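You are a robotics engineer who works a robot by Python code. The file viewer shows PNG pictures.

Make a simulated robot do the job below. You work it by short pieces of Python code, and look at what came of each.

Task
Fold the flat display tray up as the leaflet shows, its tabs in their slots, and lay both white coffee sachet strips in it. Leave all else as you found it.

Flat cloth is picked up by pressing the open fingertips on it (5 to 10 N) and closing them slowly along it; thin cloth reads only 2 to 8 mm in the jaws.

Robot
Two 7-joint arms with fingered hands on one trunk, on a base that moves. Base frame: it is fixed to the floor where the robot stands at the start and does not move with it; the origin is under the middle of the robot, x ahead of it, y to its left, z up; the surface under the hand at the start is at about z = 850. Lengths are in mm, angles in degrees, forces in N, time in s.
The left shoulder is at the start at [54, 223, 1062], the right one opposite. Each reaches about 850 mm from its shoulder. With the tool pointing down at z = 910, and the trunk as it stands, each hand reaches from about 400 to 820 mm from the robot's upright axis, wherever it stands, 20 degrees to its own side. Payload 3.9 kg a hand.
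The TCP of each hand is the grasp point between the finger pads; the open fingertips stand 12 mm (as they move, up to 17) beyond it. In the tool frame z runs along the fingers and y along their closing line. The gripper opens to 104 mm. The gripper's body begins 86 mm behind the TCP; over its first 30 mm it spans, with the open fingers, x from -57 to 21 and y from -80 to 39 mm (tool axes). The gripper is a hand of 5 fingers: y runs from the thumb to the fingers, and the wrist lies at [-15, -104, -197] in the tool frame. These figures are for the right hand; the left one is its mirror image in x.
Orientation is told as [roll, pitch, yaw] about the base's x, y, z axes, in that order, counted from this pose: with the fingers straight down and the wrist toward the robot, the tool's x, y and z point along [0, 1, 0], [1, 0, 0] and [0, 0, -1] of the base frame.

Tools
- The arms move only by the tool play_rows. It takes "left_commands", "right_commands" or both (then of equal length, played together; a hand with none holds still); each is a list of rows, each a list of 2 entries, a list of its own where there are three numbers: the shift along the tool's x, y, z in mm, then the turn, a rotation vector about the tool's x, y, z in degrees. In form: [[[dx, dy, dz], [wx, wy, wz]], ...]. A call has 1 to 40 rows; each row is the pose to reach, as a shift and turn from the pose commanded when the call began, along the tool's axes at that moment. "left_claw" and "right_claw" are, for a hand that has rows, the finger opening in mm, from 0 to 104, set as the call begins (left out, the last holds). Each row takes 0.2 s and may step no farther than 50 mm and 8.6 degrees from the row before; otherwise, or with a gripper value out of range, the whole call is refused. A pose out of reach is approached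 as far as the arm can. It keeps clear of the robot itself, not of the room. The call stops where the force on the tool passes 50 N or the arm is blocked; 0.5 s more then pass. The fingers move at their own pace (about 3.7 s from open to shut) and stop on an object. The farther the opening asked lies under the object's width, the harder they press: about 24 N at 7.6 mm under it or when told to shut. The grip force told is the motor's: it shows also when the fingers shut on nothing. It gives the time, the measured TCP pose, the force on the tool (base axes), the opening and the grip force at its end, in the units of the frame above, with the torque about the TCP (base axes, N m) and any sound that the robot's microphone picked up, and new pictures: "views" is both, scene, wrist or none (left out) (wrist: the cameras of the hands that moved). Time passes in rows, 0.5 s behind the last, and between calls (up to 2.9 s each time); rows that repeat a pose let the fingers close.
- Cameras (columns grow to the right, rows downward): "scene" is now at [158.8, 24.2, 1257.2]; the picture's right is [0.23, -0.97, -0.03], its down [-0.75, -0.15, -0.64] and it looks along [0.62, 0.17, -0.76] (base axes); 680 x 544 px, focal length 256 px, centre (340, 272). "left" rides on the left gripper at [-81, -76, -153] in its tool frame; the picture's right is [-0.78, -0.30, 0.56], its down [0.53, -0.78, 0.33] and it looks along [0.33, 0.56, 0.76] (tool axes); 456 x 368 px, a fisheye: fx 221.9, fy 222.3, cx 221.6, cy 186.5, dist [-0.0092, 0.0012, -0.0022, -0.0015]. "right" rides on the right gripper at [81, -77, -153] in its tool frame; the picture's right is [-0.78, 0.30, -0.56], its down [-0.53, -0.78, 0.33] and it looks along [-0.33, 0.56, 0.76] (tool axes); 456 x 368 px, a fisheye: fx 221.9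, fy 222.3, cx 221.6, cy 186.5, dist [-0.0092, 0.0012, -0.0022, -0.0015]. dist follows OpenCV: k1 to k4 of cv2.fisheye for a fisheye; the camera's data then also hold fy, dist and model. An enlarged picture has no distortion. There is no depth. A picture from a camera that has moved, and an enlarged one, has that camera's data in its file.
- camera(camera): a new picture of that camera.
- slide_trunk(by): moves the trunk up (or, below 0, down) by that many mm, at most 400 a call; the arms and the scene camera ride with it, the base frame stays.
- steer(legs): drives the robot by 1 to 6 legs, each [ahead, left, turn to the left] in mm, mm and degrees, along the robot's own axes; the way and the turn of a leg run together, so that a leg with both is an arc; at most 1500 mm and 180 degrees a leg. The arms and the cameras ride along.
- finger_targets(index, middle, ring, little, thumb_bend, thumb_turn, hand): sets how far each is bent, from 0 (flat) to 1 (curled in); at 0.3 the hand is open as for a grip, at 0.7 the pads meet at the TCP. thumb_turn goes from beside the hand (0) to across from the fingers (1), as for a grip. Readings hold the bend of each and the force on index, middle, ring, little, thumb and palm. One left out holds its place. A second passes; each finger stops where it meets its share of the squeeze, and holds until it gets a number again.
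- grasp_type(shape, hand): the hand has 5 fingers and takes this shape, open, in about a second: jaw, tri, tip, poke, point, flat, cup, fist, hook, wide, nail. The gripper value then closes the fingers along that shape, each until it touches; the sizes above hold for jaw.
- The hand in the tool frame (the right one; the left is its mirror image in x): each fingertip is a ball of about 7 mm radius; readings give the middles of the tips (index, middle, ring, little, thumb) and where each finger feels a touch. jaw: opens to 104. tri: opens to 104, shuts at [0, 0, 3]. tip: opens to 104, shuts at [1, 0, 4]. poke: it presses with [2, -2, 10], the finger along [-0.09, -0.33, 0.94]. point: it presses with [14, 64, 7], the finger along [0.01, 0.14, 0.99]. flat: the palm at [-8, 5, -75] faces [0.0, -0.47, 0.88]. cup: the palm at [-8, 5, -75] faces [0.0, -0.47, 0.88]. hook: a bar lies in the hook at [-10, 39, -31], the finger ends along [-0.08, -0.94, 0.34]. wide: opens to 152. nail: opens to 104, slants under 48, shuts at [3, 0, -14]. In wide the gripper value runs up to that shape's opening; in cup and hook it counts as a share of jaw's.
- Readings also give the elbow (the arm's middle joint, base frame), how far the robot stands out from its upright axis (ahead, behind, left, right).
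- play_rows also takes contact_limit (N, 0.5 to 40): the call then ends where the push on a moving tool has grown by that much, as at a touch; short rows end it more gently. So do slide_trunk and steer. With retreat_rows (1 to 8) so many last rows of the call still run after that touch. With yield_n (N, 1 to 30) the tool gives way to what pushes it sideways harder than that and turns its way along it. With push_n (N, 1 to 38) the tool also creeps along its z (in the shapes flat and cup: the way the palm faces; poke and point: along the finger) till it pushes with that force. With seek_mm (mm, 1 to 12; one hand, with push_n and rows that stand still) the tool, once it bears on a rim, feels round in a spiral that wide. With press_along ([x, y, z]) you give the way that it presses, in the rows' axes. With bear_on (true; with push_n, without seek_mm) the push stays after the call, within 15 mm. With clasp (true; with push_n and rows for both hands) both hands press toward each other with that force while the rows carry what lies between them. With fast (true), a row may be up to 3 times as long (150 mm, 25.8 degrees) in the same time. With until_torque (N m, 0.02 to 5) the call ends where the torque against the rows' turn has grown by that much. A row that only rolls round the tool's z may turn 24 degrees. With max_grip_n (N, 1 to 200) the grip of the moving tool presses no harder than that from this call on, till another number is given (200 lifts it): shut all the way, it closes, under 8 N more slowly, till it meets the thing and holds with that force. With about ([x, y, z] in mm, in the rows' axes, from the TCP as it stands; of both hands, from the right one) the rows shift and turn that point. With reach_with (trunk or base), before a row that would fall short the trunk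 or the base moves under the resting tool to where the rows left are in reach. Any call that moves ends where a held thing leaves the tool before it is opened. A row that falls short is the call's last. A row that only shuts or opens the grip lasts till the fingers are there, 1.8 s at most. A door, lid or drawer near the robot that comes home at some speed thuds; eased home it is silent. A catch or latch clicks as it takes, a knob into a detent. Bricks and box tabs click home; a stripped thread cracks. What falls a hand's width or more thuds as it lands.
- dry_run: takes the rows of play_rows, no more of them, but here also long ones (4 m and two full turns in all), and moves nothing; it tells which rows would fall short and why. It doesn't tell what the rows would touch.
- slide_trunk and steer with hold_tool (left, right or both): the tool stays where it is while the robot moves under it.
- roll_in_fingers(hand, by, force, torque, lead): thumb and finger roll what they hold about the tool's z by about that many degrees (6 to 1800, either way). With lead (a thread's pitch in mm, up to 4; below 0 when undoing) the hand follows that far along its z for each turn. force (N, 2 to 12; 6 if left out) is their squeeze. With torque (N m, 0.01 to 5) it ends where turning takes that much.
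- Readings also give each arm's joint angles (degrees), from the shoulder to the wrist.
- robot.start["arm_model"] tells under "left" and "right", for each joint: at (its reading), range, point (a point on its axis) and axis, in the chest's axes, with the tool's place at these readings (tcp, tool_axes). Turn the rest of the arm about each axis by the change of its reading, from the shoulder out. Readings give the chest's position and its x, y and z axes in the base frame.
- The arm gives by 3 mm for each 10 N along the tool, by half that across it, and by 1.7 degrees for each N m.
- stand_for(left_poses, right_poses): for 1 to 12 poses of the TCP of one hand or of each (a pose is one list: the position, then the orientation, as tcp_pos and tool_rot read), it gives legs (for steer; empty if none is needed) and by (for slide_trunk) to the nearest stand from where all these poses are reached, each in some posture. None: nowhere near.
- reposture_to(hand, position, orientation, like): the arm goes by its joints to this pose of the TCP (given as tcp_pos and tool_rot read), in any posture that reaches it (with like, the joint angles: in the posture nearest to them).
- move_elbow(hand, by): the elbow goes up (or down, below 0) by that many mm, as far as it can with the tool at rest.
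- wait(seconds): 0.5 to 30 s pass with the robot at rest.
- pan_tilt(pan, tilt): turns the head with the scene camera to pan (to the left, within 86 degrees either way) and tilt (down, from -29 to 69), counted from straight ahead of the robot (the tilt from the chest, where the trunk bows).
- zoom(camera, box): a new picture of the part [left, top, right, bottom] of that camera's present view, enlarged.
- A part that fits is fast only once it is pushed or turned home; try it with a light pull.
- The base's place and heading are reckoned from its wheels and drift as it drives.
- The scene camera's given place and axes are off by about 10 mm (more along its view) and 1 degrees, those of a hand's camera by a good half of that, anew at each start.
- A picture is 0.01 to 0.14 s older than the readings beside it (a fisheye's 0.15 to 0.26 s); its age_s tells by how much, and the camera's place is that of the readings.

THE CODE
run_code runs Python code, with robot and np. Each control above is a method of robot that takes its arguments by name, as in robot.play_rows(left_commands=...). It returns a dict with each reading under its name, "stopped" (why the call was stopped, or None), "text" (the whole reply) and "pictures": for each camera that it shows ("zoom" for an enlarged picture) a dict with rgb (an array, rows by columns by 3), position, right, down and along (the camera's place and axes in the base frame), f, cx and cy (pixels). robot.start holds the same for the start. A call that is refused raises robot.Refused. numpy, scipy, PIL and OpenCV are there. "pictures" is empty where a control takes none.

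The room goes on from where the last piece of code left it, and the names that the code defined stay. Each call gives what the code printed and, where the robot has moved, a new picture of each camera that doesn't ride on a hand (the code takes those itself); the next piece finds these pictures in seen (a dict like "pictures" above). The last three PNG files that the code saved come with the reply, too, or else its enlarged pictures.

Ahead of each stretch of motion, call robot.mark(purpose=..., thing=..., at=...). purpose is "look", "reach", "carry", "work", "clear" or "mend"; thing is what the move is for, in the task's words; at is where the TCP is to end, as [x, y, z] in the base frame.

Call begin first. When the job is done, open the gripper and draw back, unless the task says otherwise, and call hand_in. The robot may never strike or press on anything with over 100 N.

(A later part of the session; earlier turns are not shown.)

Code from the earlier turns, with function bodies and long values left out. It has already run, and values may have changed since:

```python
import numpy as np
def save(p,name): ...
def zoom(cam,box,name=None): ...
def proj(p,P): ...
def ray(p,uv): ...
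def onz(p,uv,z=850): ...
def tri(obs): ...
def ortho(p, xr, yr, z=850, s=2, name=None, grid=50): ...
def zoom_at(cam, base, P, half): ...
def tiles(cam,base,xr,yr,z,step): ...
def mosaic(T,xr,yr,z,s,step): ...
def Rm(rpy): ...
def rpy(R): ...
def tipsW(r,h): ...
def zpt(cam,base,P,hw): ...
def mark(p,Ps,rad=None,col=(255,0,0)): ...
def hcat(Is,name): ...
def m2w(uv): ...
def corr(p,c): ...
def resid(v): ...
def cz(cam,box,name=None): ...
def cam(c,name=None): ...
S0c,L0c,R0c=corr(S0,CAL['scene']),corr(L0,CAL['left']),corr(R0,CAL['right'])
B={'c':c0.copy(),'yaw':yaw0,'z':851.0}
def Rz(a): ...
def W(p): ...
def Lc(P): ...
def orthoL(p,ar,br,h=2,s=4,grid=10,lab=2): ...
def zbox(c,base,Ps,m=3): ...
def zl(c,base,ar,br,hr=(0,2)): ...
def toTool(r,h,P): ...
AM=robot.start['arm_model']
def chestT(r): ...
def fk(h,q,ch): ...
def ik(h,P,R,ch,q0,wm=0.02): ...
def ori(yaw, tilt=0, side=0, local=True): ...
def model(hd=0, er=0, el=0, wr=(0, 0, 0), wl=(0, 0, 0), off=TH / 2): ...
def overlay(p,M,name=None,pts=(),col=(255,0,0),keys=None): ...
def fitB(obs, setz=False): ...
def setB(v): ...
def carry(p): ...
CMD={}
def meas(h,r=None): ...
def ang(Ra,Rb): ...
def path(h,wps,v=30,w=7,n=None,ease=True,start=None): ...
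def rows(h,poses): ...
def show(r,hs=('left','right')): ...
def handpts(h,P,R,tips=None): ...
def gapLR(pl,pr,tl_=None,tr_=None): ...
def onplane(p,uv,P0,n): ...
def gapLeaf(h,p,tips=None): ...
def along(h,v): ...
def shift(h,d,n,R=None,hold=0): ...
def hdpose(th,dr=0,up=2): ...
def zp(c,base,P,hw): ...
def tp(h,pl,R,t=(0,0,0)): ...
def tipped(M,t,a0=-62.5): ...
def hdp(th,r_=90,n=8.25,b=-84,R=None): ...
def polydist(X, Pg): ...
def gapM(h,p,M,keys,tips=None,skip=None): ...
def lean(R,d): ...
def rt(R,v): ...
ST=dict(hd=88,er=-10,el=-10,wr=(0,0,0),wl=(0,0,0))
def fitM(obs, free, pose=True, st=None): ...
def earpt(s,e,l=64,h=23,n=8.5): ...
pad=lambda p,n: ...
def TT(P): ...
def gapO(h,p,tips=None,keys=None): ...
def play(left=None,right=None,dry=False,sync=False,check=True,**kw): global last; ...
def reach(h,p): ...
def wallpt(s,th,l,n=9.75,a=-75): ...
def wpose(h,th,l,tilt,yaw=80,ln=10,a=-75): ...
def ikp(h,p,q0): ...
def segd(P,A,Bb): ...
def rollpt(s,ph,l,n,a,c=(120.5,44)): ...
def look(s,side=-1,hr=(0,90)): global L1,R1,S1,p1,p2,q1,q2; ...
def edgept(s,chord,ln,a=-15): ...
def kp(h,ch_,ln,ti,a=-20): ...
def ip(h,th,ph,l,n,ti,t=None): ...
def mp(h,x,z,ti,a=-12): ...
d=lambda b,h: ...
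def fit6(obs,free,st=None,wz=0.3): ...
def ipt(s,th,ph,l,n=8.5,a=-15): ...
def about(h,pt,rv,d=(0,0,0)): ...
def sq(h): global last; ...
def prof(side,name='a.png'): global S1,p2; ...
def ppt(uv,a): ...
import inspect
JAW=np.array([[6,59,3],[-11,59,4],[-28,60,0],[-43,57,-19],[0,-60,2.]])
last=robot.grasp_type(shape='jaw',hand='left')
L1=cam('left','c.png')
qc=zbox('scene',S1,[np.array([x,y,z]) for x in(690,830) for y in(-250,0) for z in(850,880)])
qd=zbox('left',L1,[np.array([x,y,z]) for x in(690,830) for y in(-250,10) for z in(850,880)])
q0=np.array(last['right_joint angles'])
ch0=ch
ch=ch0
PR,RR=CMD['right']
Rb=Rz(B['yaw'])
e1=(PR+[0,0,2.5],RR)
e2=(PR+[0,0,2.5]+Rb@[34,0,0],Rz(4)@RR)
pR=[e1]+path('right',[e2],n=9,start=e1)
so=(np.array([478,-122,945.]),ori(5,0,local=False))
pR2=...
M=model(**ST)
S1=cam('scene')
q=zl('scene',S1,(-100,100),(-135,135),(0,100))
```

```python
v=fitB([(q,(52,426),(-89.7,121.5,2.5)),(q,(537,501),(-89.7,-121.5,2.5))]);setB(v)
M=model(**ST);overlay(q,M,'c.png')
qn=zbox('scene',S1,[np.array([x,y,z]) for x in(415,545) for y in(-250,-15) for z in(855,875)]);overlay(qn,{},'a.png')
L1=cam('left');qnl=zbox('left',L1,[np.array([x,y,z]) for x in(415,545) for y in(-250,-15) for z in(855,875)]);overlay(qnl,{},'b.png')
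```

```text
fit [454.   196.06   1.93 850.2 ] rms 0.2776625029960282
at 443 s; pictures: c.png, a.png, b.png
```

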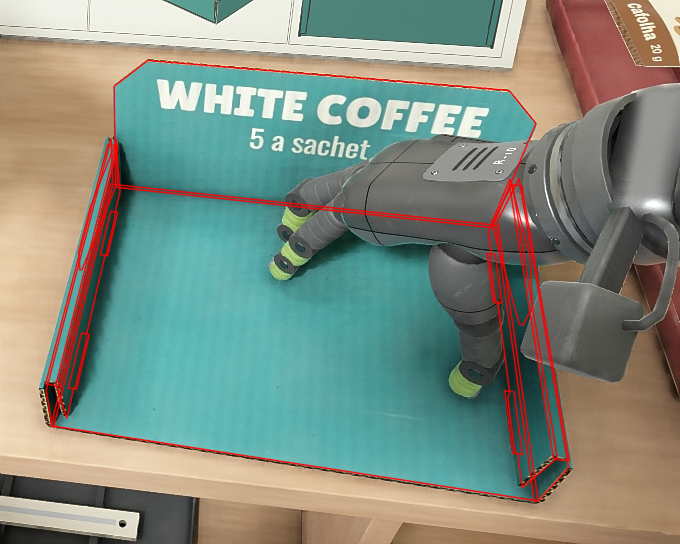

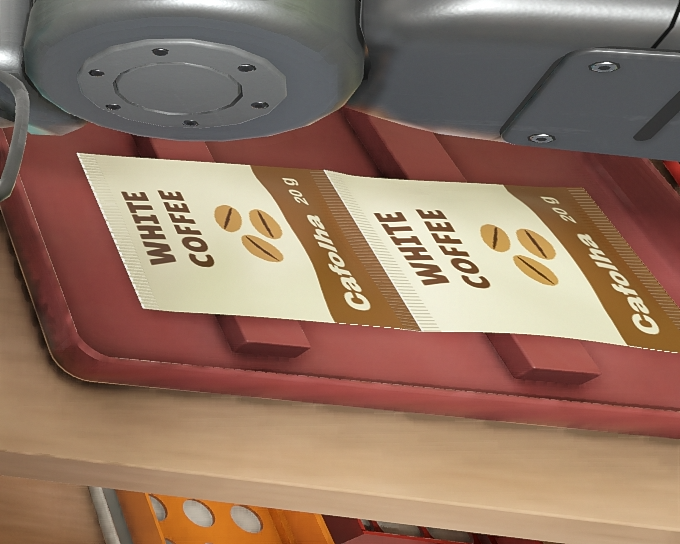

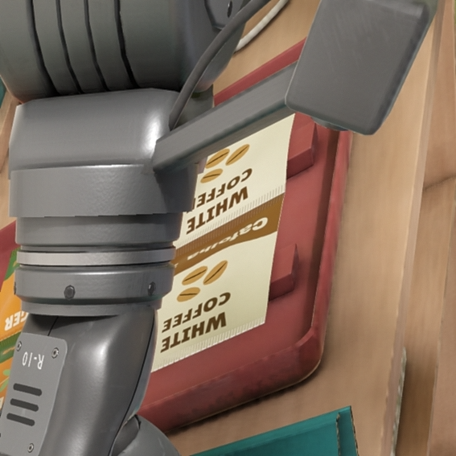

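```python
print([onz(qn,uv,866).round(1).tolist() for uv in[(77,153),(143,309),(325,170),(421,332),(583,188)]])
e2=CMD['right']
so=(np.array([482,-122,925.]),ori(4.5,0,local=False))
pR2=path('right',[(e2[0]+[-5,0,40],e2[1]),(e2[0]+[-20,-25,92],ori(48,0,local=False)),(np.array([436,20,960.]),ori(28,0,local=False)),so],v=28,w=6)
print([gapM('right',p,M,['hd','w-1_0','w-1_2'],JAW) for p in pR2])
robot.mark(purpose='reach',thing='white coffee sachet strip (near)',at=[483,-122,868])
r=play(right=pR2)
R1=cam('right','c.png');S1=cam('scene')
pts=[np.array([x,y,z]) for x in(420,545) for y in(-245,-20) for z in(855,875)]
qr=zbox('right',R1,pts);overlay(qr,{},'a.png',tipsW(last,'right'))
qs=zbox('scene',S1,pts+[so[0]+[-60,0,0],so[0]+[60,0,0]]);overlay(qs,{},'b.png',tipsW(last,'right'))
```

```text
[[512.4, -32.4, 866.0], [431.7, -40.1, 866.0], [522.4, -135.5, 866.0], [441.9, -142.3, 866.0], [532.1, -237.1, 866.0]]
[12, 12, 13, 16, 30, 38, 42, 45, 50, 56, 64, 78, 96, 116, 138, 157, 171, 179, 182]
t 447.9 stopped: None
  * right joints allow a turn about the tool's z of [150.0, -200.0]
  left tcpL [-60.3 206.5 160.7] cmdL [-62.1 206.1 159.8] rot [0.0, -0.4, -48.0] F(L) [ 0.   0.7 -0.7] gap 35.5 ff [0.1, 0.0, 0.1, 0.0, 0.0, 0.0]
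    tipsL [[-48.7, 183.9, 157.3], [-35.8, 195.3, 156.8], [-21.7, 204.7, 160.7], [-77.0, 226.5, 157.6]] q [134.0, 73.0, -98.0, 128.0, 108.0, -67.0, 10.0] elb [153.0, 724.0, 1129.0]
  right tcpL [  14.5 -318.5   75.4] cmdL [  17.3 -318.8   74.8] rot [0.0, 0.4, 5.1] F(L) [-0.3  1.3  0.5] gap 95.9 ff [0.0, 0.1, 0.1, 0.1, 0.0, 0.0]
    tipsL [[73.0, -308.7, 71.4], [73.5, -326.5, 71.3], [76.2, -343.2, 75.5], [-44.6, -321.8, 73.8]] q [136.0, 74.0, -121.0, 120.0, 76.0, -62.0, 44.0] elb [142.0, -339.0, 1121.0]
at 449 s; pictures: scene, c.png, a.png, b.png
```

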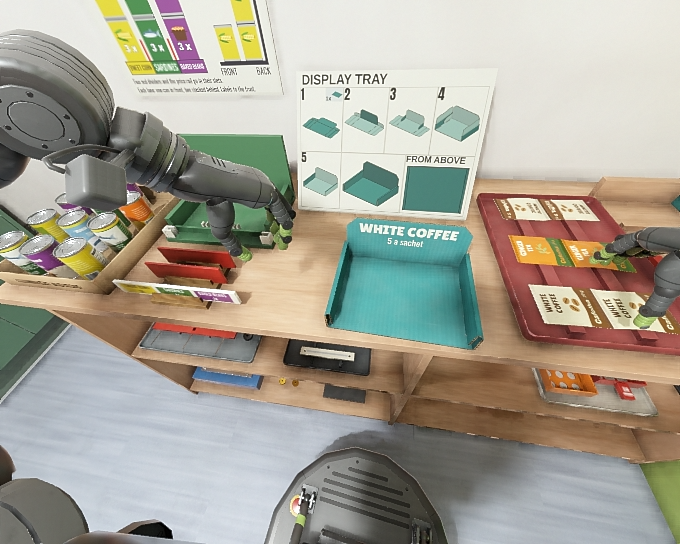

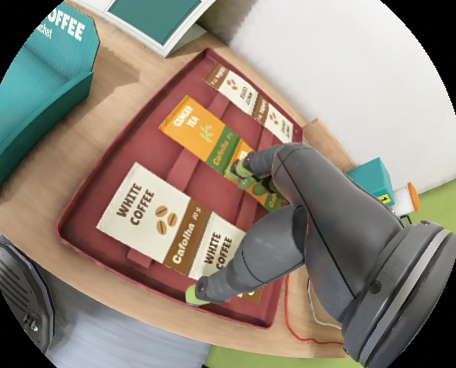

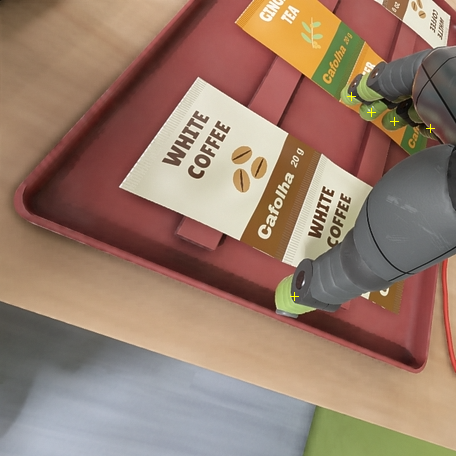

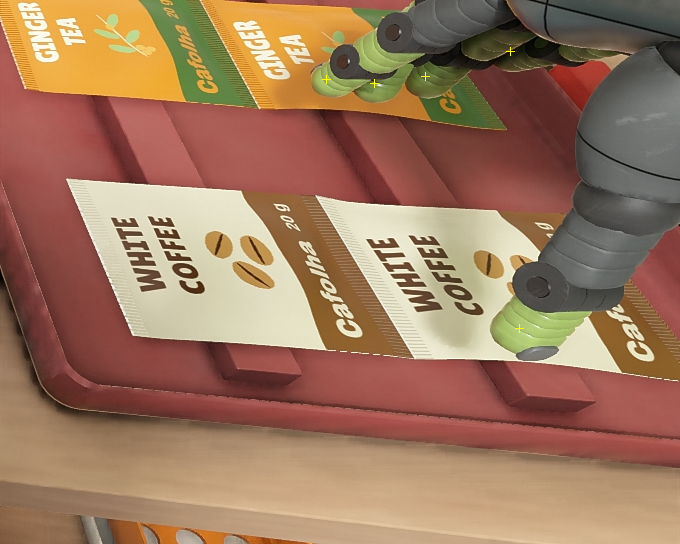

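```python
for n_,a_,b_ in [('farL',(197,77),(66,179)),('nearL',(119,186),(133,335)),('farS',(321,154),(316,195)),('nearS',(282,260),(412,359)),('railL',(175,233),(236,370)),('railR',(215,249),(301,374)),('ginL',(235,24),(24,89))]:
    X,res=tri([(qr,a_),(qs,b_)]);print(n_,X.round(1),np.round(res,1))
X,_=tri([(qr,(215,249)),(qs,(301,374))]);print('rail bottom',onplane(qs,(289,387),X,Rz(4.5)[:,0]).round(1))
za=zp('right',R1,np.array([430,-100,862.]),55);zb=zp('scene',S1,np.array([430,-100,862.]),55)
hcat([overlay(za,{}),overlay(zb,{})],'a.png')
q=zl('scene',S1,(-100,100),(-135,135),(0,100));overlay(q,{},'b.png')
L1=cam('left')
hcat([overlay(zl('left',L1,(-90,90),(-120,-100),(0,20)),{}),overlay(zl('scene',S1,(10,90),(-125,-100),(0,45)),{}),overlay(zl('scene',S1,(10,90),(100,125),(0,45)),{})],'c.png')
```

```text
farL [508.2 -28.5 871.6] [1. 1.]
nearL [430.5 -36.7 870.5] [1.5 1.5]
farS [ 516.9 -128.4  873.4] [0.9 0.9]
nearS [ 441.6 -139.2  867.5] [1.4 1.4]
railL [425.3 -74.9 864.9] [1.5 1.5]
railR [428.6 -99.1 864.1] [1.3 1.3]
ginL [563.9 -22.7 869.9] [0.5 0.5]
rail bottom [ 429.  -103.7  851.6]
at 453 s; pictures: a.png, b.png, c.png
```

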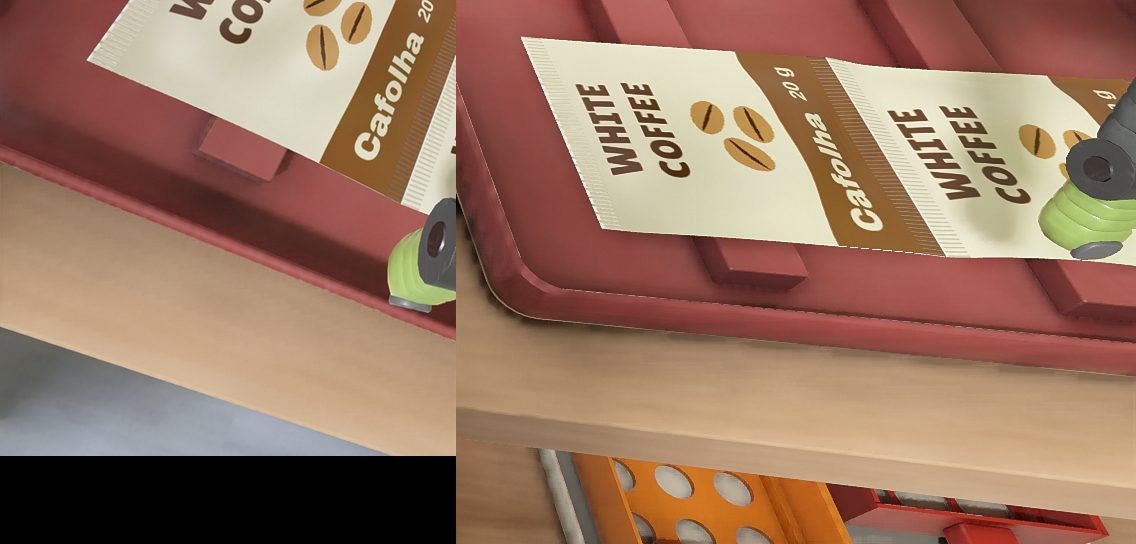

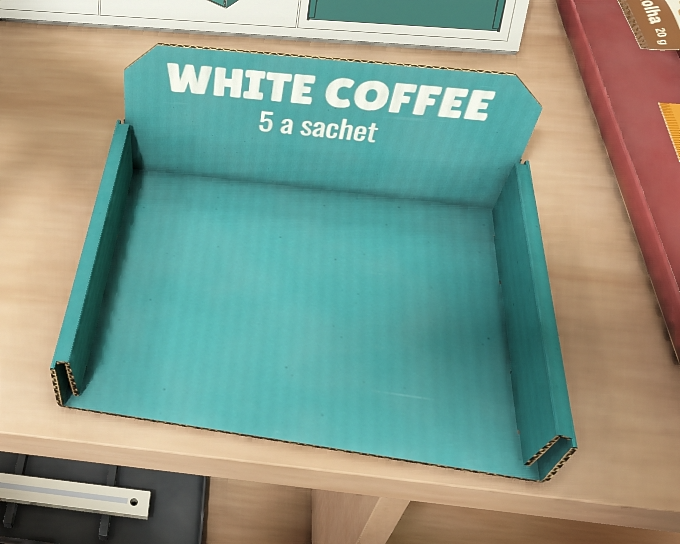

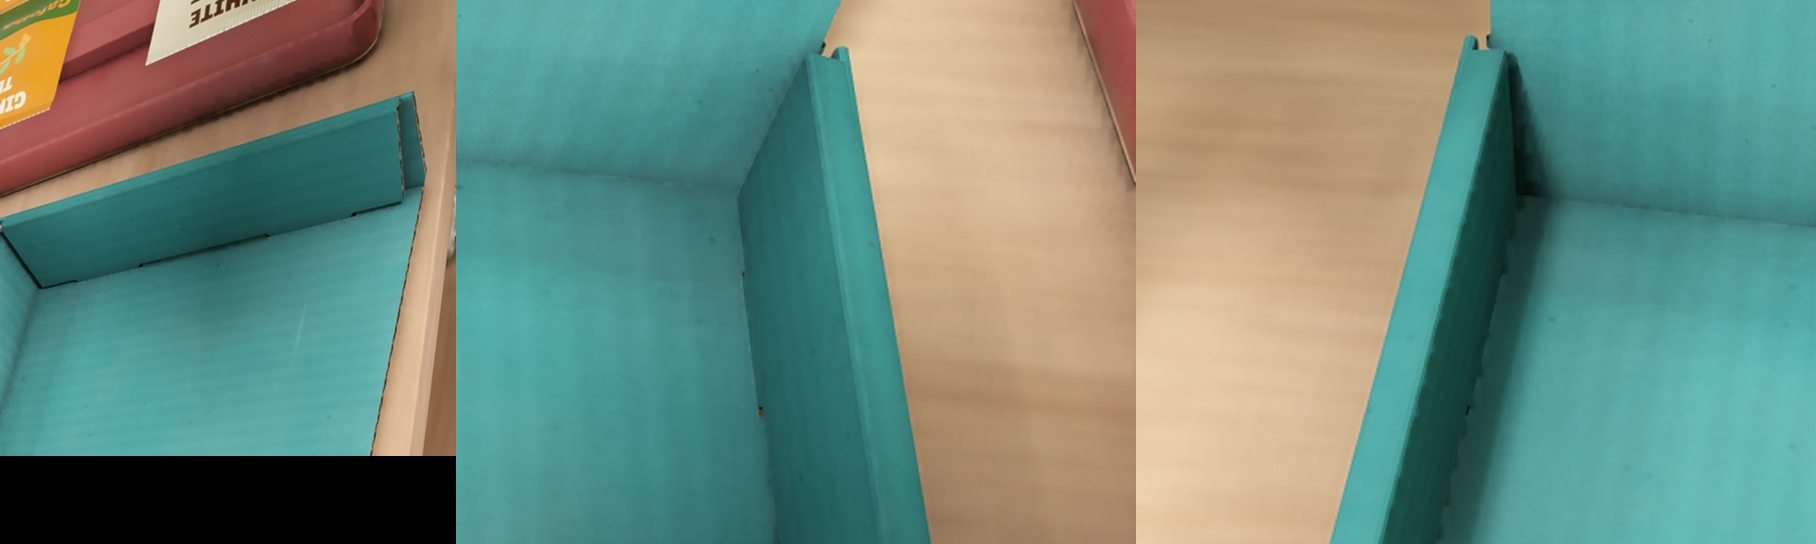

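```python
print([onz(qr,uv,870).round(1).tolist() for uv in[(197,77),(119,186),(321,154),(282,260)]])
print([onz(qs,uv,870).round(1).tolist() for uv in[(66,179),(133,335),(316,195),(412,359)]])
for z in (862,866,870,874): print(z,onz(za,(330,292),z).round(1),onz(zb,(420,315),z).round(1))
print(onz(zb,(420,353),850.2).round(1))
hcat([ortho(za,(395,455),(-150,-70),z=868,s=6,grid=10),ortho(zb,(395,455),(-150,-70),z=868,s=6,grid=10)],'a.png')
pf=[np.array([x,y,z]) for x in(690,825) for y in(-230,5) for z in(855,875)]
fr=zbox('right',R1,pf);fs=zbox('scene',S1,pf);overlay(fr,{},'b.png');overlay(fs,{},'c.png')
print(last['right_fingertips'],meas('right')[0],CMD['right'][0])
```

```text
[[510.2, -28.0, 870.0], [431.8, -35.8, 870.0], [519.8, -129.3, 870.0], [442.0, -137.1, 870.0]]
[[508.6, -29.7, 870.0], [429.5, -37.7, 870.0], [519.0, -131.7, 870.0], [439.0, -138.1, 870.0]]
862 [ 411.4 -131.9  862. ] [ 418.3 -117.2  862. ]
866 [ 411.2 -130.4  866. ] [ 415.7 -113.8  866. ]
870 [ 410.9 -128.8  870. ] [ 413.  -110.4  870. ]
874 [ 410.7 -127.3  874. ] [ 410.4 -106.9  874. ]
[ 411.6 -122.3  850.2]
[[6.6, 59.0, 3.6], [-11.2, 58.5, 3.7], [-28.0, 60.3, -0.5], [-43.5, 57.3, -19.6], [0.0, -59.2, 2.0]] [ 479.2 -121.8  925.6] [ 482. -122.  925.]
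at 455 s; pictures: a.png, b.png, c.png
```

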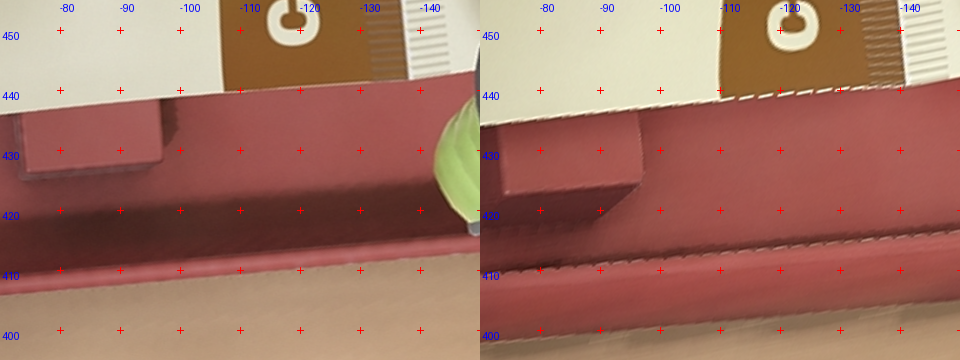

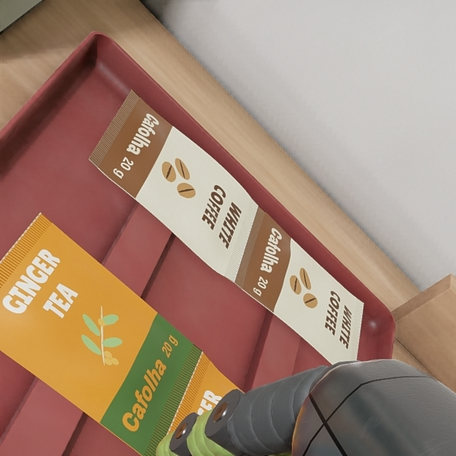

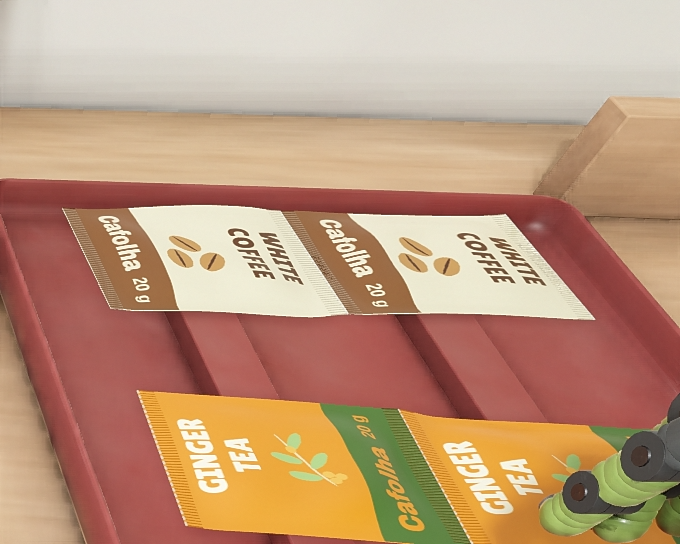

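```python
RS=ori(5.3,0,local=False);u=Rz(5.5)[:,1]
G1=np.array([481,-134.5,871.5])+15*u
oR=np.array([2.3,-0.2,-0.6])
pR=path('right',[(G1+oR+[0,0,25],RS),(G1+oR,RS)],n=8)
r=play(right=pR,right_claw=93,contact_limit=5)
R1=cam('right');S1=cam('scene')
hcat([overlay(zp('right',R1,G1,80),{},None,tipsW(last,'right')),overlay(zp('scene',S1,G1,80),{},None,tipsW(last,'right'))],'a.png')
print(tipsW(last,'right').round(1))
```

```text
t 460.2 stopped: None
  * right joints allow a turn about the tool's z of [130.0, -200.0]
  left tcpL [-60.2 206.5 160.6] cmdL [-62.1 206.1 159.8] rot [0.0, -0.4, -48.0] F(L) [-0.4 -0.9 -0.4] gap 35.5 ff [0.0, 0.0, 0.0, 0.1, 0.0, 0.0]
    tipsL [[-48.6, 183.9, 157.2], [-35.7, 195.3, 156.7], [-21.6, 204.7, 160.6], [-76.9, 226.5, 157.5]] q [134.0, 73.0, -98.0, 128.0, 108.0, -67.0, 10.0] elb [153.0, 724.0, 1129.0]
  right tcpL [  15.6 -317.1   20.2] cmdL [  17.2 -316.6   20.7] rot [0.1, 0.0, 5.5] F(L) [-0.3 -0.2 -0.4] gap 94.8 ff [0.0, 0.0, 0.1, 0.0, 0.1, 0.0]
    tipsL [[63.5, -308.0, 14.8], [70.7, -323.6, 15.8], [71.4, -342.0, 19.5], [-38.3, -321.1, 17.1]] q [129.0, 74.0, -123.0, 121.0, 67.0, -55.0, 49.0] elb [147.0, -338.0, 1106.0]
[[ 527.8 -109.6  865. ]
 [ 535.5 -125.   866. ]
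 [ 536.9 -143.4  869.7]
 [ 538.6 -158.   886.5]
 [ 426.5 -126.2  867.3]]
at 460 s; pictures: scene, a.png
```

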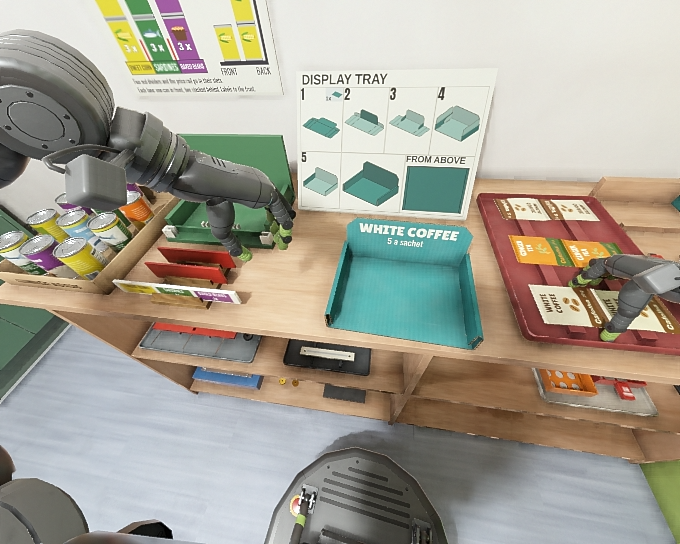

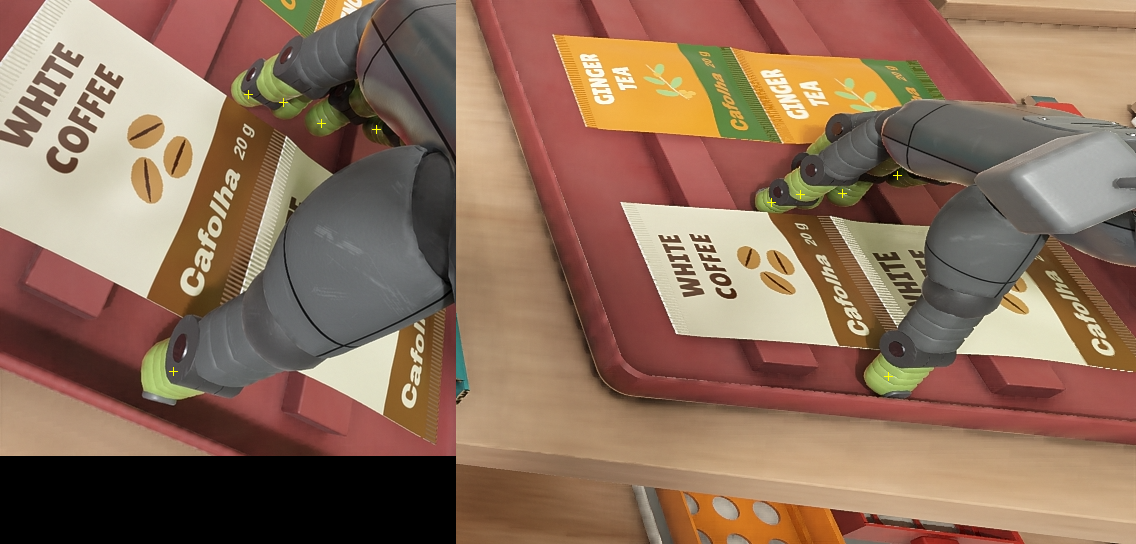

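```python
r=play(right=[CMD['right']]*2,right_claw=0,max_grip_n=7)
print(r['right_grasp_force'],r['right_fingertips'])
R1=cam('right');S1=cam('scene')
hcat([overlay(zp('right',R1,G1,80),{},None,tipsW(last,'right')),overlay(zp('scene',S1,G1,80),{},None,tipsW(last,'right'))],'a.png')
```

```text
t 465.2 stopped: None
  * left_mean force [0.04, 0.16, 0.01]
  * right_mean force [0.08, -0.14, 0.23]
  * right joints allow a turn about the tool's z of [130.0, -200.0]
  left tcpL [-60.3 206.4 160.7] cmdL [-62.1 206.1 159.8] rot [0.0, -0.4, -48.0] F(L) [-0.4 -1.3  0. ] gap 35.5 ff [0.1, 0.1, 0.0, 0.1, 0.0, 0.0]
    tipsL [[-48.7, 183.8, 157.3], [-35.8, 195.2, 156.8], [-21.7, 204.6, 160.7], [-77.0, 226.4, 157.6]] q [134.0, 73.0, -98.0, 128.0, 108.0, -67.0, 10.0] elb [153.0, 724.0, 1129.0]
  right tcpL [  15.5 -317.5   20.6] cmdL [  17.2 -316.6   20.7] rot [0.1, 0.0, 5.5] F(L) [ 0.4 -1.1  0. ] gap 20.0 ff [0.0, 0.0, 0.1, 0.0, 0.1, 0.0]
    tipsL [[64.3, -307.6, 15.5], [18.2, -328.3, 15.3], [38.6, -344.4, 20.8], [14.0, -312.9, 18.8]] q [129.0, 74.0, -123.0, 121.0, 68.0, -55.0, 49.0] elb [147.0, -338.0, 1106.0]
6.8 [[6.8, 49.3, 5.1], [-11.0, 2.0, 5.3], [-28.3, 21.4, -0.2], [-41.9, 24.7, -12.1], [4.6, -1.2, 1.8]]
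at 465 s; pictures: scene, a.png
```

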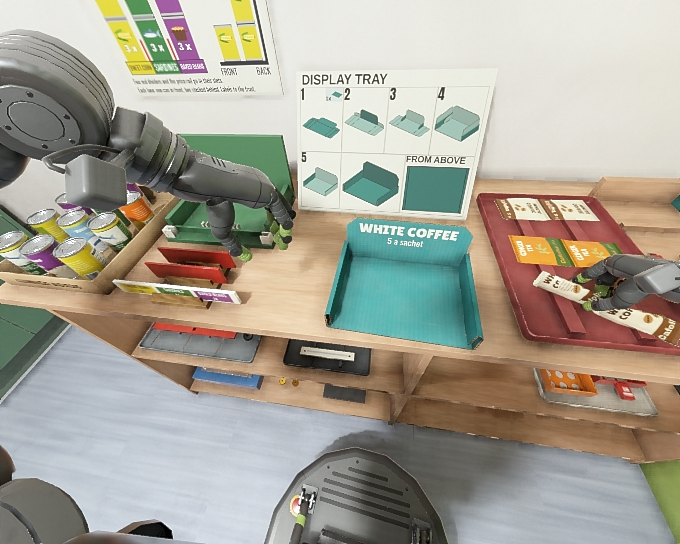

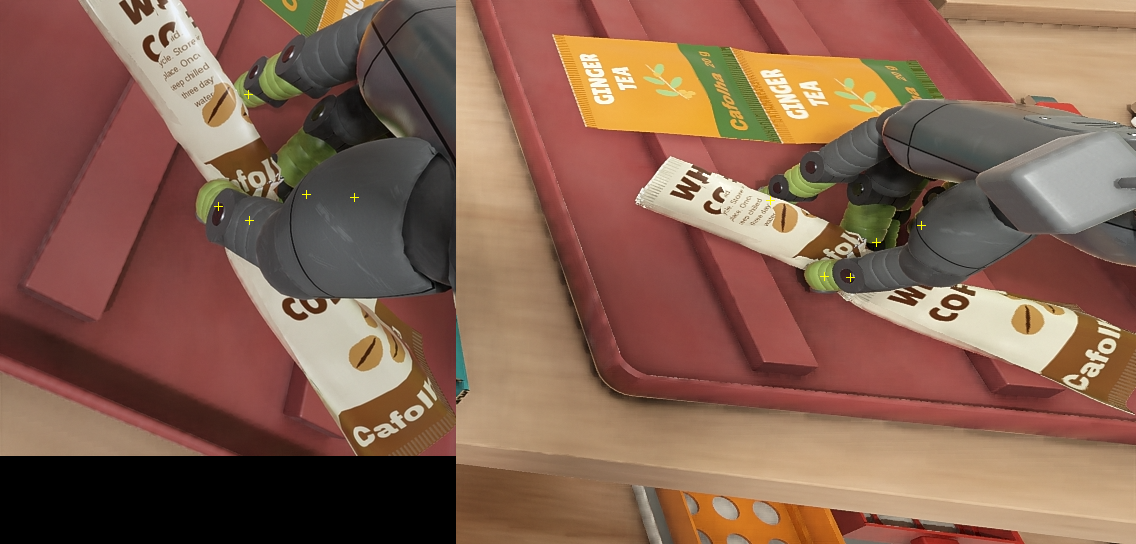

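```python
print(r['text'][r['text'].find('right_tcp_pos'):][:900])
R1=cam('right');S1=cam('scene');L1=cam('left')
Pc=np.array([481,-125,868.])
hcat([overlay(zp('right',R1,Pc,45),{}),overlay(zp('scene',S1,Pc,45),{})],'a.png')
hcat([overlay(zp('left',L1,Pc,70),{}),overlay(zp('right',R1,Pc,130),{})],'b.png')
overlay(zp('scene',S1,Pc+[-10,-20,0],110),{},'c.png')
```

```text
right_tcp_pos: [480.2, -120.7, 870.8]
right_tool_rot: [0.1, 0.0, 5.5]
right_wrist_force: [0.4, -1.1, 0.0]
right_mean force: [0.08, -0.14, 0.23]
right_torque: [0.0, -0.01, -0.01]
right_finger_gap: 20.0
right_grasp_force: 6.8
right_shape: jaw
right_bend: [0.35, 0.71, 0.59, 0.59, 0.76, 1.0]
right_finger forces: [0.0, 0.0, 0.1, 0.0, 0.1, 0.0]
right_fingertips: [[6.8, 49.3, 5.1], [-11.0, 2.0, 5.3], [-28.3, 21.4, -0.2], [-41.9, 24.7, -12.1], [4.6, -1.2, 1.8]]
right_joint angles: [128.7, 74.5, -123.0, 121.2, 67.5, -55.2, 48.7]
right_elbow: [147.2, -338.4, 1106.5]
right joints allow a turn about the tool's z of: [130.0, -200.0]
trunk travel left (down, up): [-185.0, 206.0]
robot x, y, heading: [2.1, 196.5, -0.2]
stands out: [540.0, 420.0, 598.0, 608.0]
chest position: [14.7, 194.3, 1068.1]
chest axes: [[0.9885, -0.0029, -0.1513], [0.003, 1.0, 0.0003], [0.1513, -0.0007, 0.9885]]
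head pan, tilt: [
Traceback (most recent call last):
  File "code120", line 5, in <module>
    hcat([overlay(zp('left',L1,Pc,70),{}),overlay(zp('right',R1,Pc,130),{})],'b.png')
                  ~~^^^^^^^^^^^^^^^^^
  File "code29", line 3, in zp
    def zp(c,base,P,hw): return corr(zpt(c,base,P,hw),CAL[c])
                                     ~~~^^^^^^^^^^^^^
  File "code10", line 9, in zpt
    u,v=proj(base,P); return zoom(cam,[int(u-hw),int(v-hw),int(u+hw),int(v+hw)])
                             ~~~~^^^^^^^^^^^^^^^^^^^^^^^^^^^^^^^^^^^^^^^^^^^^^^^
  File "code4", line 3, in zoom
    r=robot.zoom(camera=cam,box=box); p=r['pictures']['zoom']
Refused: -44 is not a number from 0 to 368
at 465 s; pictures: a.png
```

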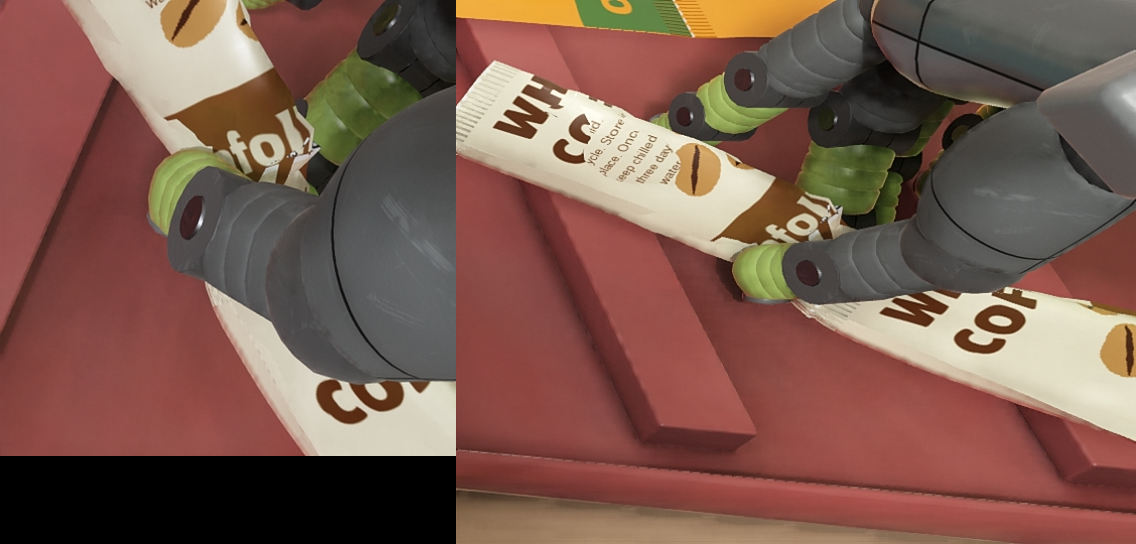

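```python
robot.mark(purpose='mend',thing='white coffee sachet strip (near)',at=CMD['right'][0].round().tolist())
last=r=robot.finger_targets(hand='right',index=0.78,middle=0.75,thumb_bend=0.78);show(r,['right'])
print(r['right_grasp_force'],r['right_fingertips'],r['right_bend'])
def lk(Pc,hw=80):
    global R1,S1
    R1=cam('right');S1=cam('scene');Pc=np.array(Pc,float)
    pts=[Pc+[x,y,z] for x in(-65,65) for y in(-125,105) for z in(-25,15)]
    global kr,ks
    kr=zbox('right',R1,pts);ks=zbox('scene',S1,pts)
    overlay(kr,{},'a.png');overlay(ks,{},'b.png')
lk(Pc)
```

```text
t 466.7 stopped: None
  * left_mean force [0.1, -0.15, 0.1]
  * right_mean force [-0.17, -0.58, 0.4]
  right tcpL [  15.5 -317.4   20.5] cmdL [  17.2 -316.6   20.7] rot [0.1, 0.0, 5.5] F(L) [-0.4  0.1  0.6] gap 13.2 ff [0.0, 0.0, 0.0, 0.0, 0.0, 0.0]
    tipsL [[46.6, -306.9, 12.6], [23.1, -328.1, 15.2], [38.6, -344.3, 20.7], [20.1, -313.0, 22.5]] q [129.0, 74.0, -123.0, 121.0, 67.0, -55.0, 49.0] elb [147.0, -338.0, 1106.0]
0.1 [[8.5, 31.7, 7.9], [-11.2, 6.9, 5.3], [-28.3, 21.4, -0.2], [-41.9, 24.7, -12.1], [4.1, 4.8, -2.0]] [0.48, 0.7, 0.59, 0.59, 0.77, 1.0]
at 468 s; pictures: scene, a.png, b.png
```

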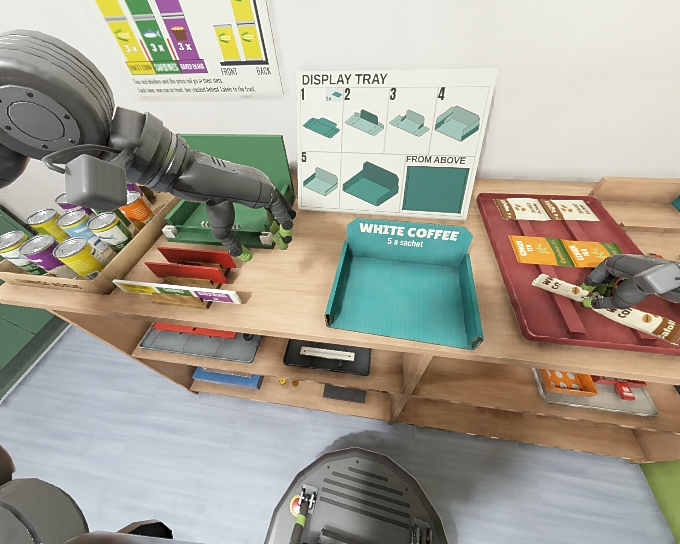

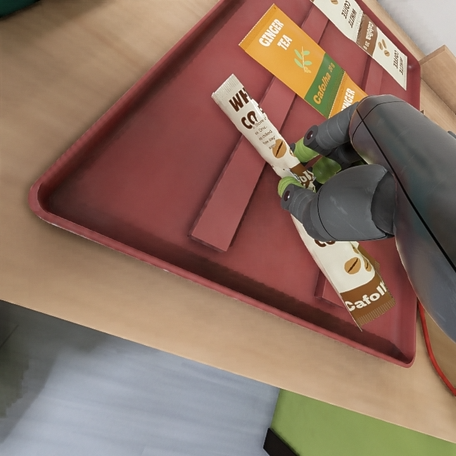

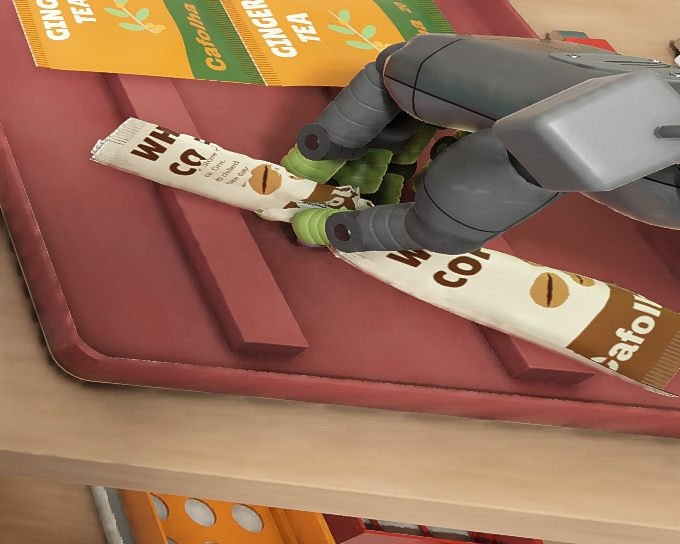

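```python
r=play(right=[CMD['right']]*2,right_claw=14,max_grip_n=9)
print(r['right_grasp_force'],r['right_fingertips'],r['right_bend'])
lk(Pc)
hcat([overlay(zp('right',R1,Pc,45),{}),overlay(zp('scene',S1,Pc,45),{})],'c.png')
```

```text
t 470.7 stopped: None
  * left_mean force [0.01, 0.01, -0.06]
  * right_mean force [0.01, -0.11, -0.04]
  * right joints allow a turn about the tool's z of [130.0, -200.0]
  left tcpL [-60.2 206.5 160.7] cmdL [-62.1 206.1 159.8] rot [0.0, -0.4, -48.0] F(L) [-0.6 -0.3  1. ] gap 35.5 ff [0.0, 0.1, 0.0, 0.0, 0.0, 0.0]
    tipsL [[-48.6, 183.9, 157.3], [-35.7, 195.3, 156.8], [-21.6, 204.7, 160.7], [-76.9, 226.5, 157.6]] q [134.0, 73.0, -98.0, 128.0, 108.0, -67.0, 10.0] elb [153.0, 724.0, 1129.0]
  right tcpL [  15.6 -317.2   20.3] cmdL [  17.2 -316.6   20.7] rot [0.1, 0.0, 5.5] F(L) [-1.3 -0.1  0. ] gap 14.2 ff [0.1, 0.1, 0.0, 0.0, 0.0, 0.0]
    tipsL [[24.8, -310.4, 17.2], [29.7, -327.4, 18.3], [28.0, -344.8, 20.5], [10.7, -316.3, 20.8]] q [129.0, 74.0, -123.0, 121.0, 67.0, -55.0, 49.0] elb [147.0, -338.0, 1106.0]
4.8 [[6.2, 9.6, 3.1], [-11.1, 13.4, 2.0], [-28.3, 10.6, -0.2], [-41.8, 11.6, -12.2], [1.2, -4.9, -0.5]] [0.7, 0.67, 0.68, 0.68, 0.65, 1.0]
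at 471 s; pictures: scene, a.png, b.png, c.png
```

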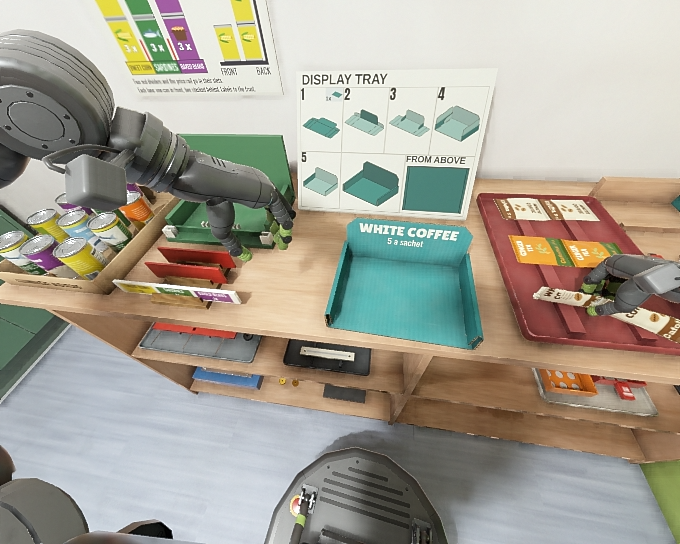

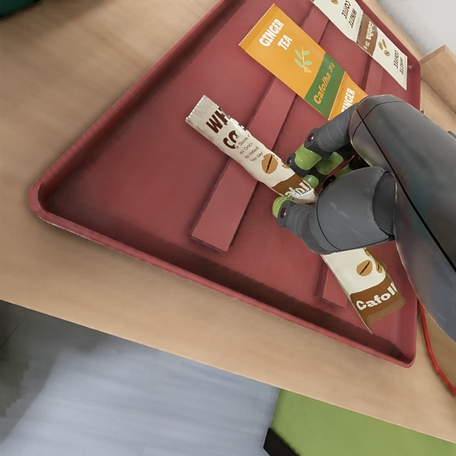

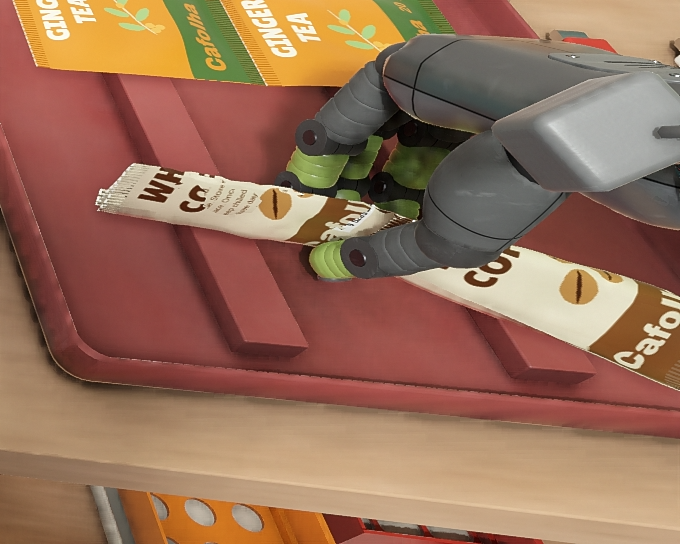

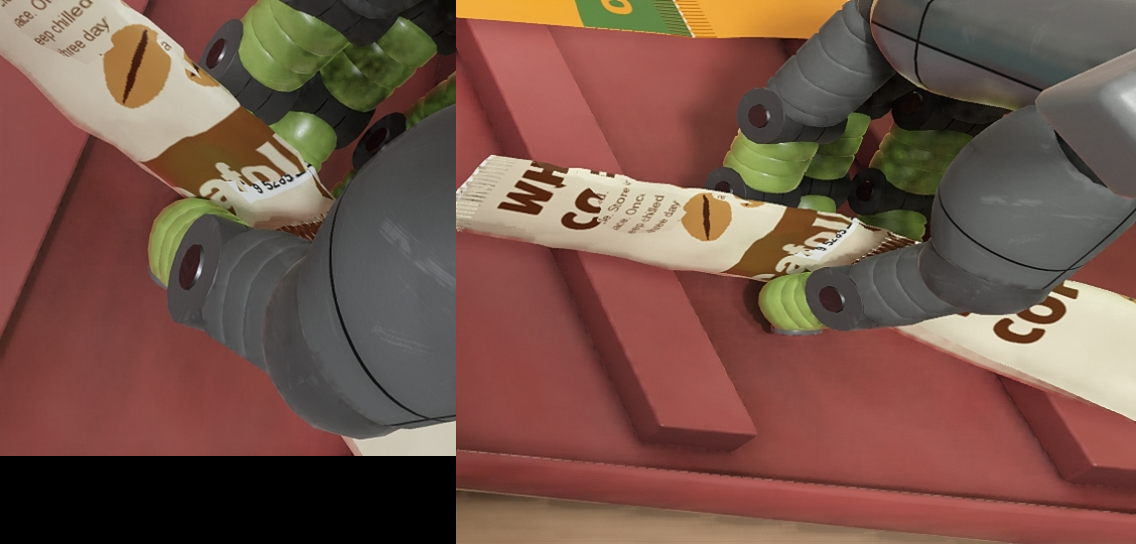

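```python
lk(Pc)
L1=cam('left')
hcat([overlay(zp('right',R1,Pc,45),{}),overlay(zp('scene',S1,Pc,45),{}),overlay(zbox('left',L1,[Pc+[x,y,z] for x in(-50,50) for y in(-110,90) for z in(-15,25)]),{})],'c.png')
```

```text
at 471 s; pictures: a.png, b.png, c.png
```

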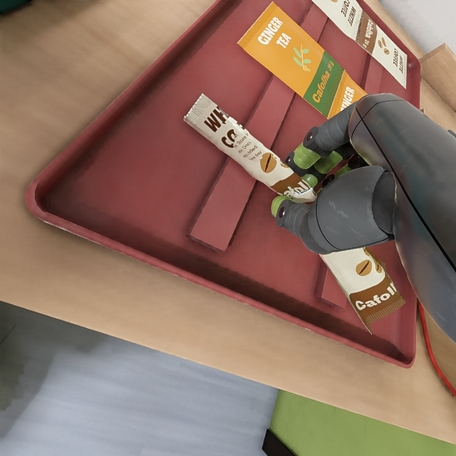

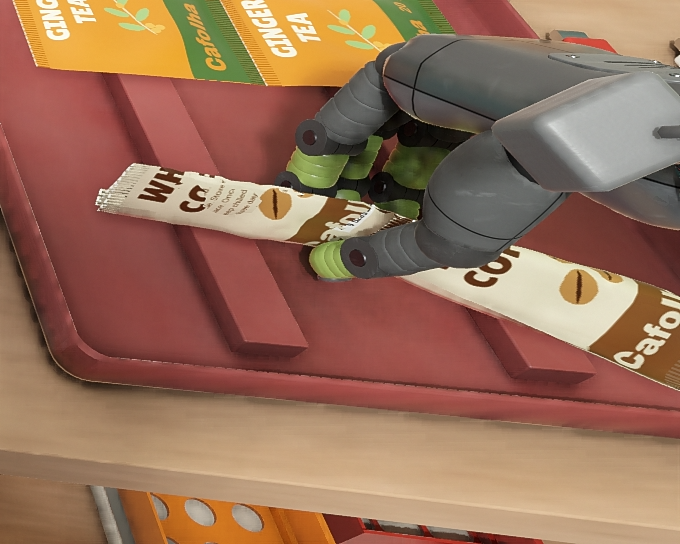

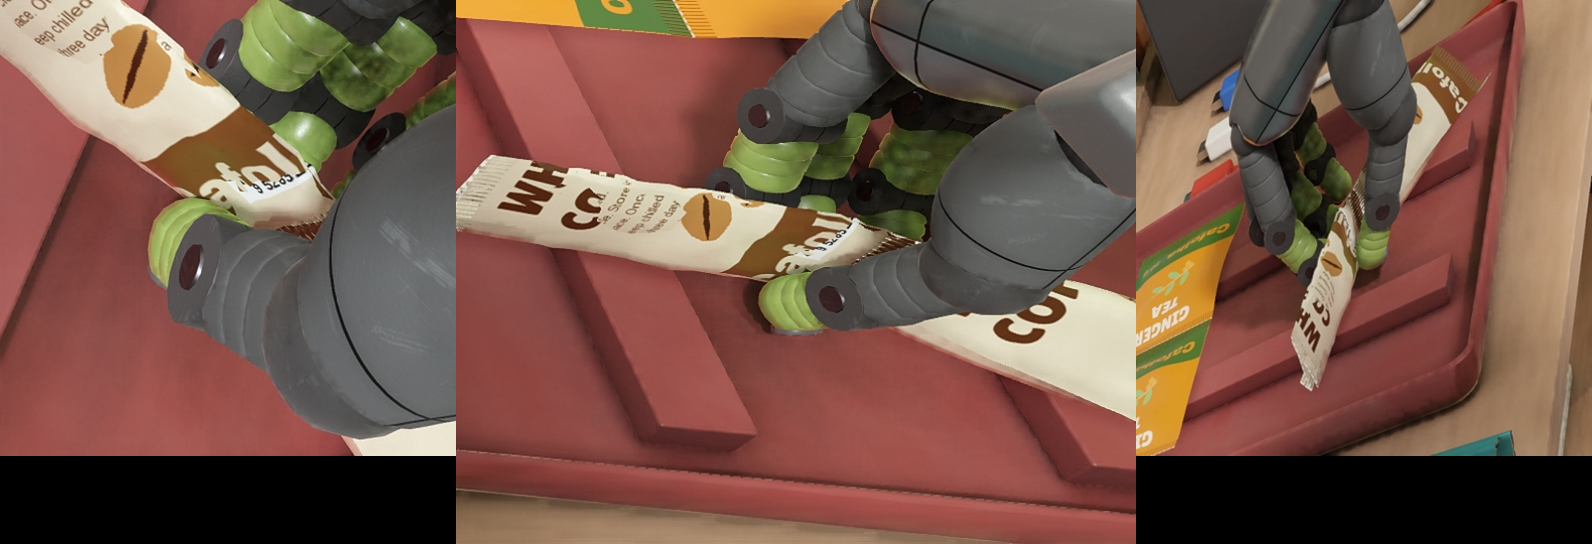

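```python
robot.mark(purpose='carry',thing='white coffee sachet strip (near)',at=W((15,12,16)).round().tolist())
P0,R0h=CMD['right']
r=play(right=[CMD['right']]*3+path('right',[(P0+[0,0,55],R0h)],n=9),right_claw=3)
print(r['right_grasp_force'],r['right_fingertips'],r['right_bend'])
Pc2=Pc+[0,0,55];lk(Pc2);L1=cam('left')
kl=zbox('left',L1,[Pc2+[x,y,z] for x in(-50,50) for y in(-110,90) for z in(-55,25)]);overlay(kl,{},'c.png')
```

```text
t 474.3 stopped: None
  * right joints allow a turn about the tool's z of [150.0, -200.0]
  left tcpL [-60.2 206.5 160.6] cmdL [-62.1 206.1 159.8] rot [0.0, -0.4, -48.0] F(L) [ 0.2  0.3 -0.1] gap 35.5 ff [0.0, 0.0, 0.0, 0.0, 0.0, 0.0]
    tipsL [[-48.6, 183.9, 157.2], [-35.7, 195.3, 156.7], [-21.6, 204.7, 160.6], [-76.9, 226.5, 157.5]] q [134.0, 73.0, -98.0, 128.0, 108.0, -67.0, 10.0] elb [153.0, 724.0, 1129.0]
  right tcpL [  17.6 -318.1   75.4] cmdL [  17.2 -316.6   75.7] rot [0.1, -0.1, 5.5] F(L) [-0.6 -0.2 -0.7] gap 6.2 ff [0.1, 0.0, 0.1, 0.0, 0.0, 0.1]
    tipsL [[27.8, -311.4, 71.6], [27.6, -328.6, 72.6], [25.5, -346.0, 75.4], [14.1, -317.0, 74.3]] q [134.0, 74.0, -118.0, 120.0, 76.0, -62.0, 44.0] elb [143.0, -339.0, 1117.0]
9.4 [[6.1, 10.6, 3.8], [-11.1, 9.3, 2.8], [-28.3, 6.2, 0.0], [-41.2, 7.3, -12.4], [1.3, -3.4, 1.1]] [0.67, 0.7, 0.7, 0.71, 0.73, 1.0]
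at 476 s; pictures: scene, a.png, b.png, c.png
```

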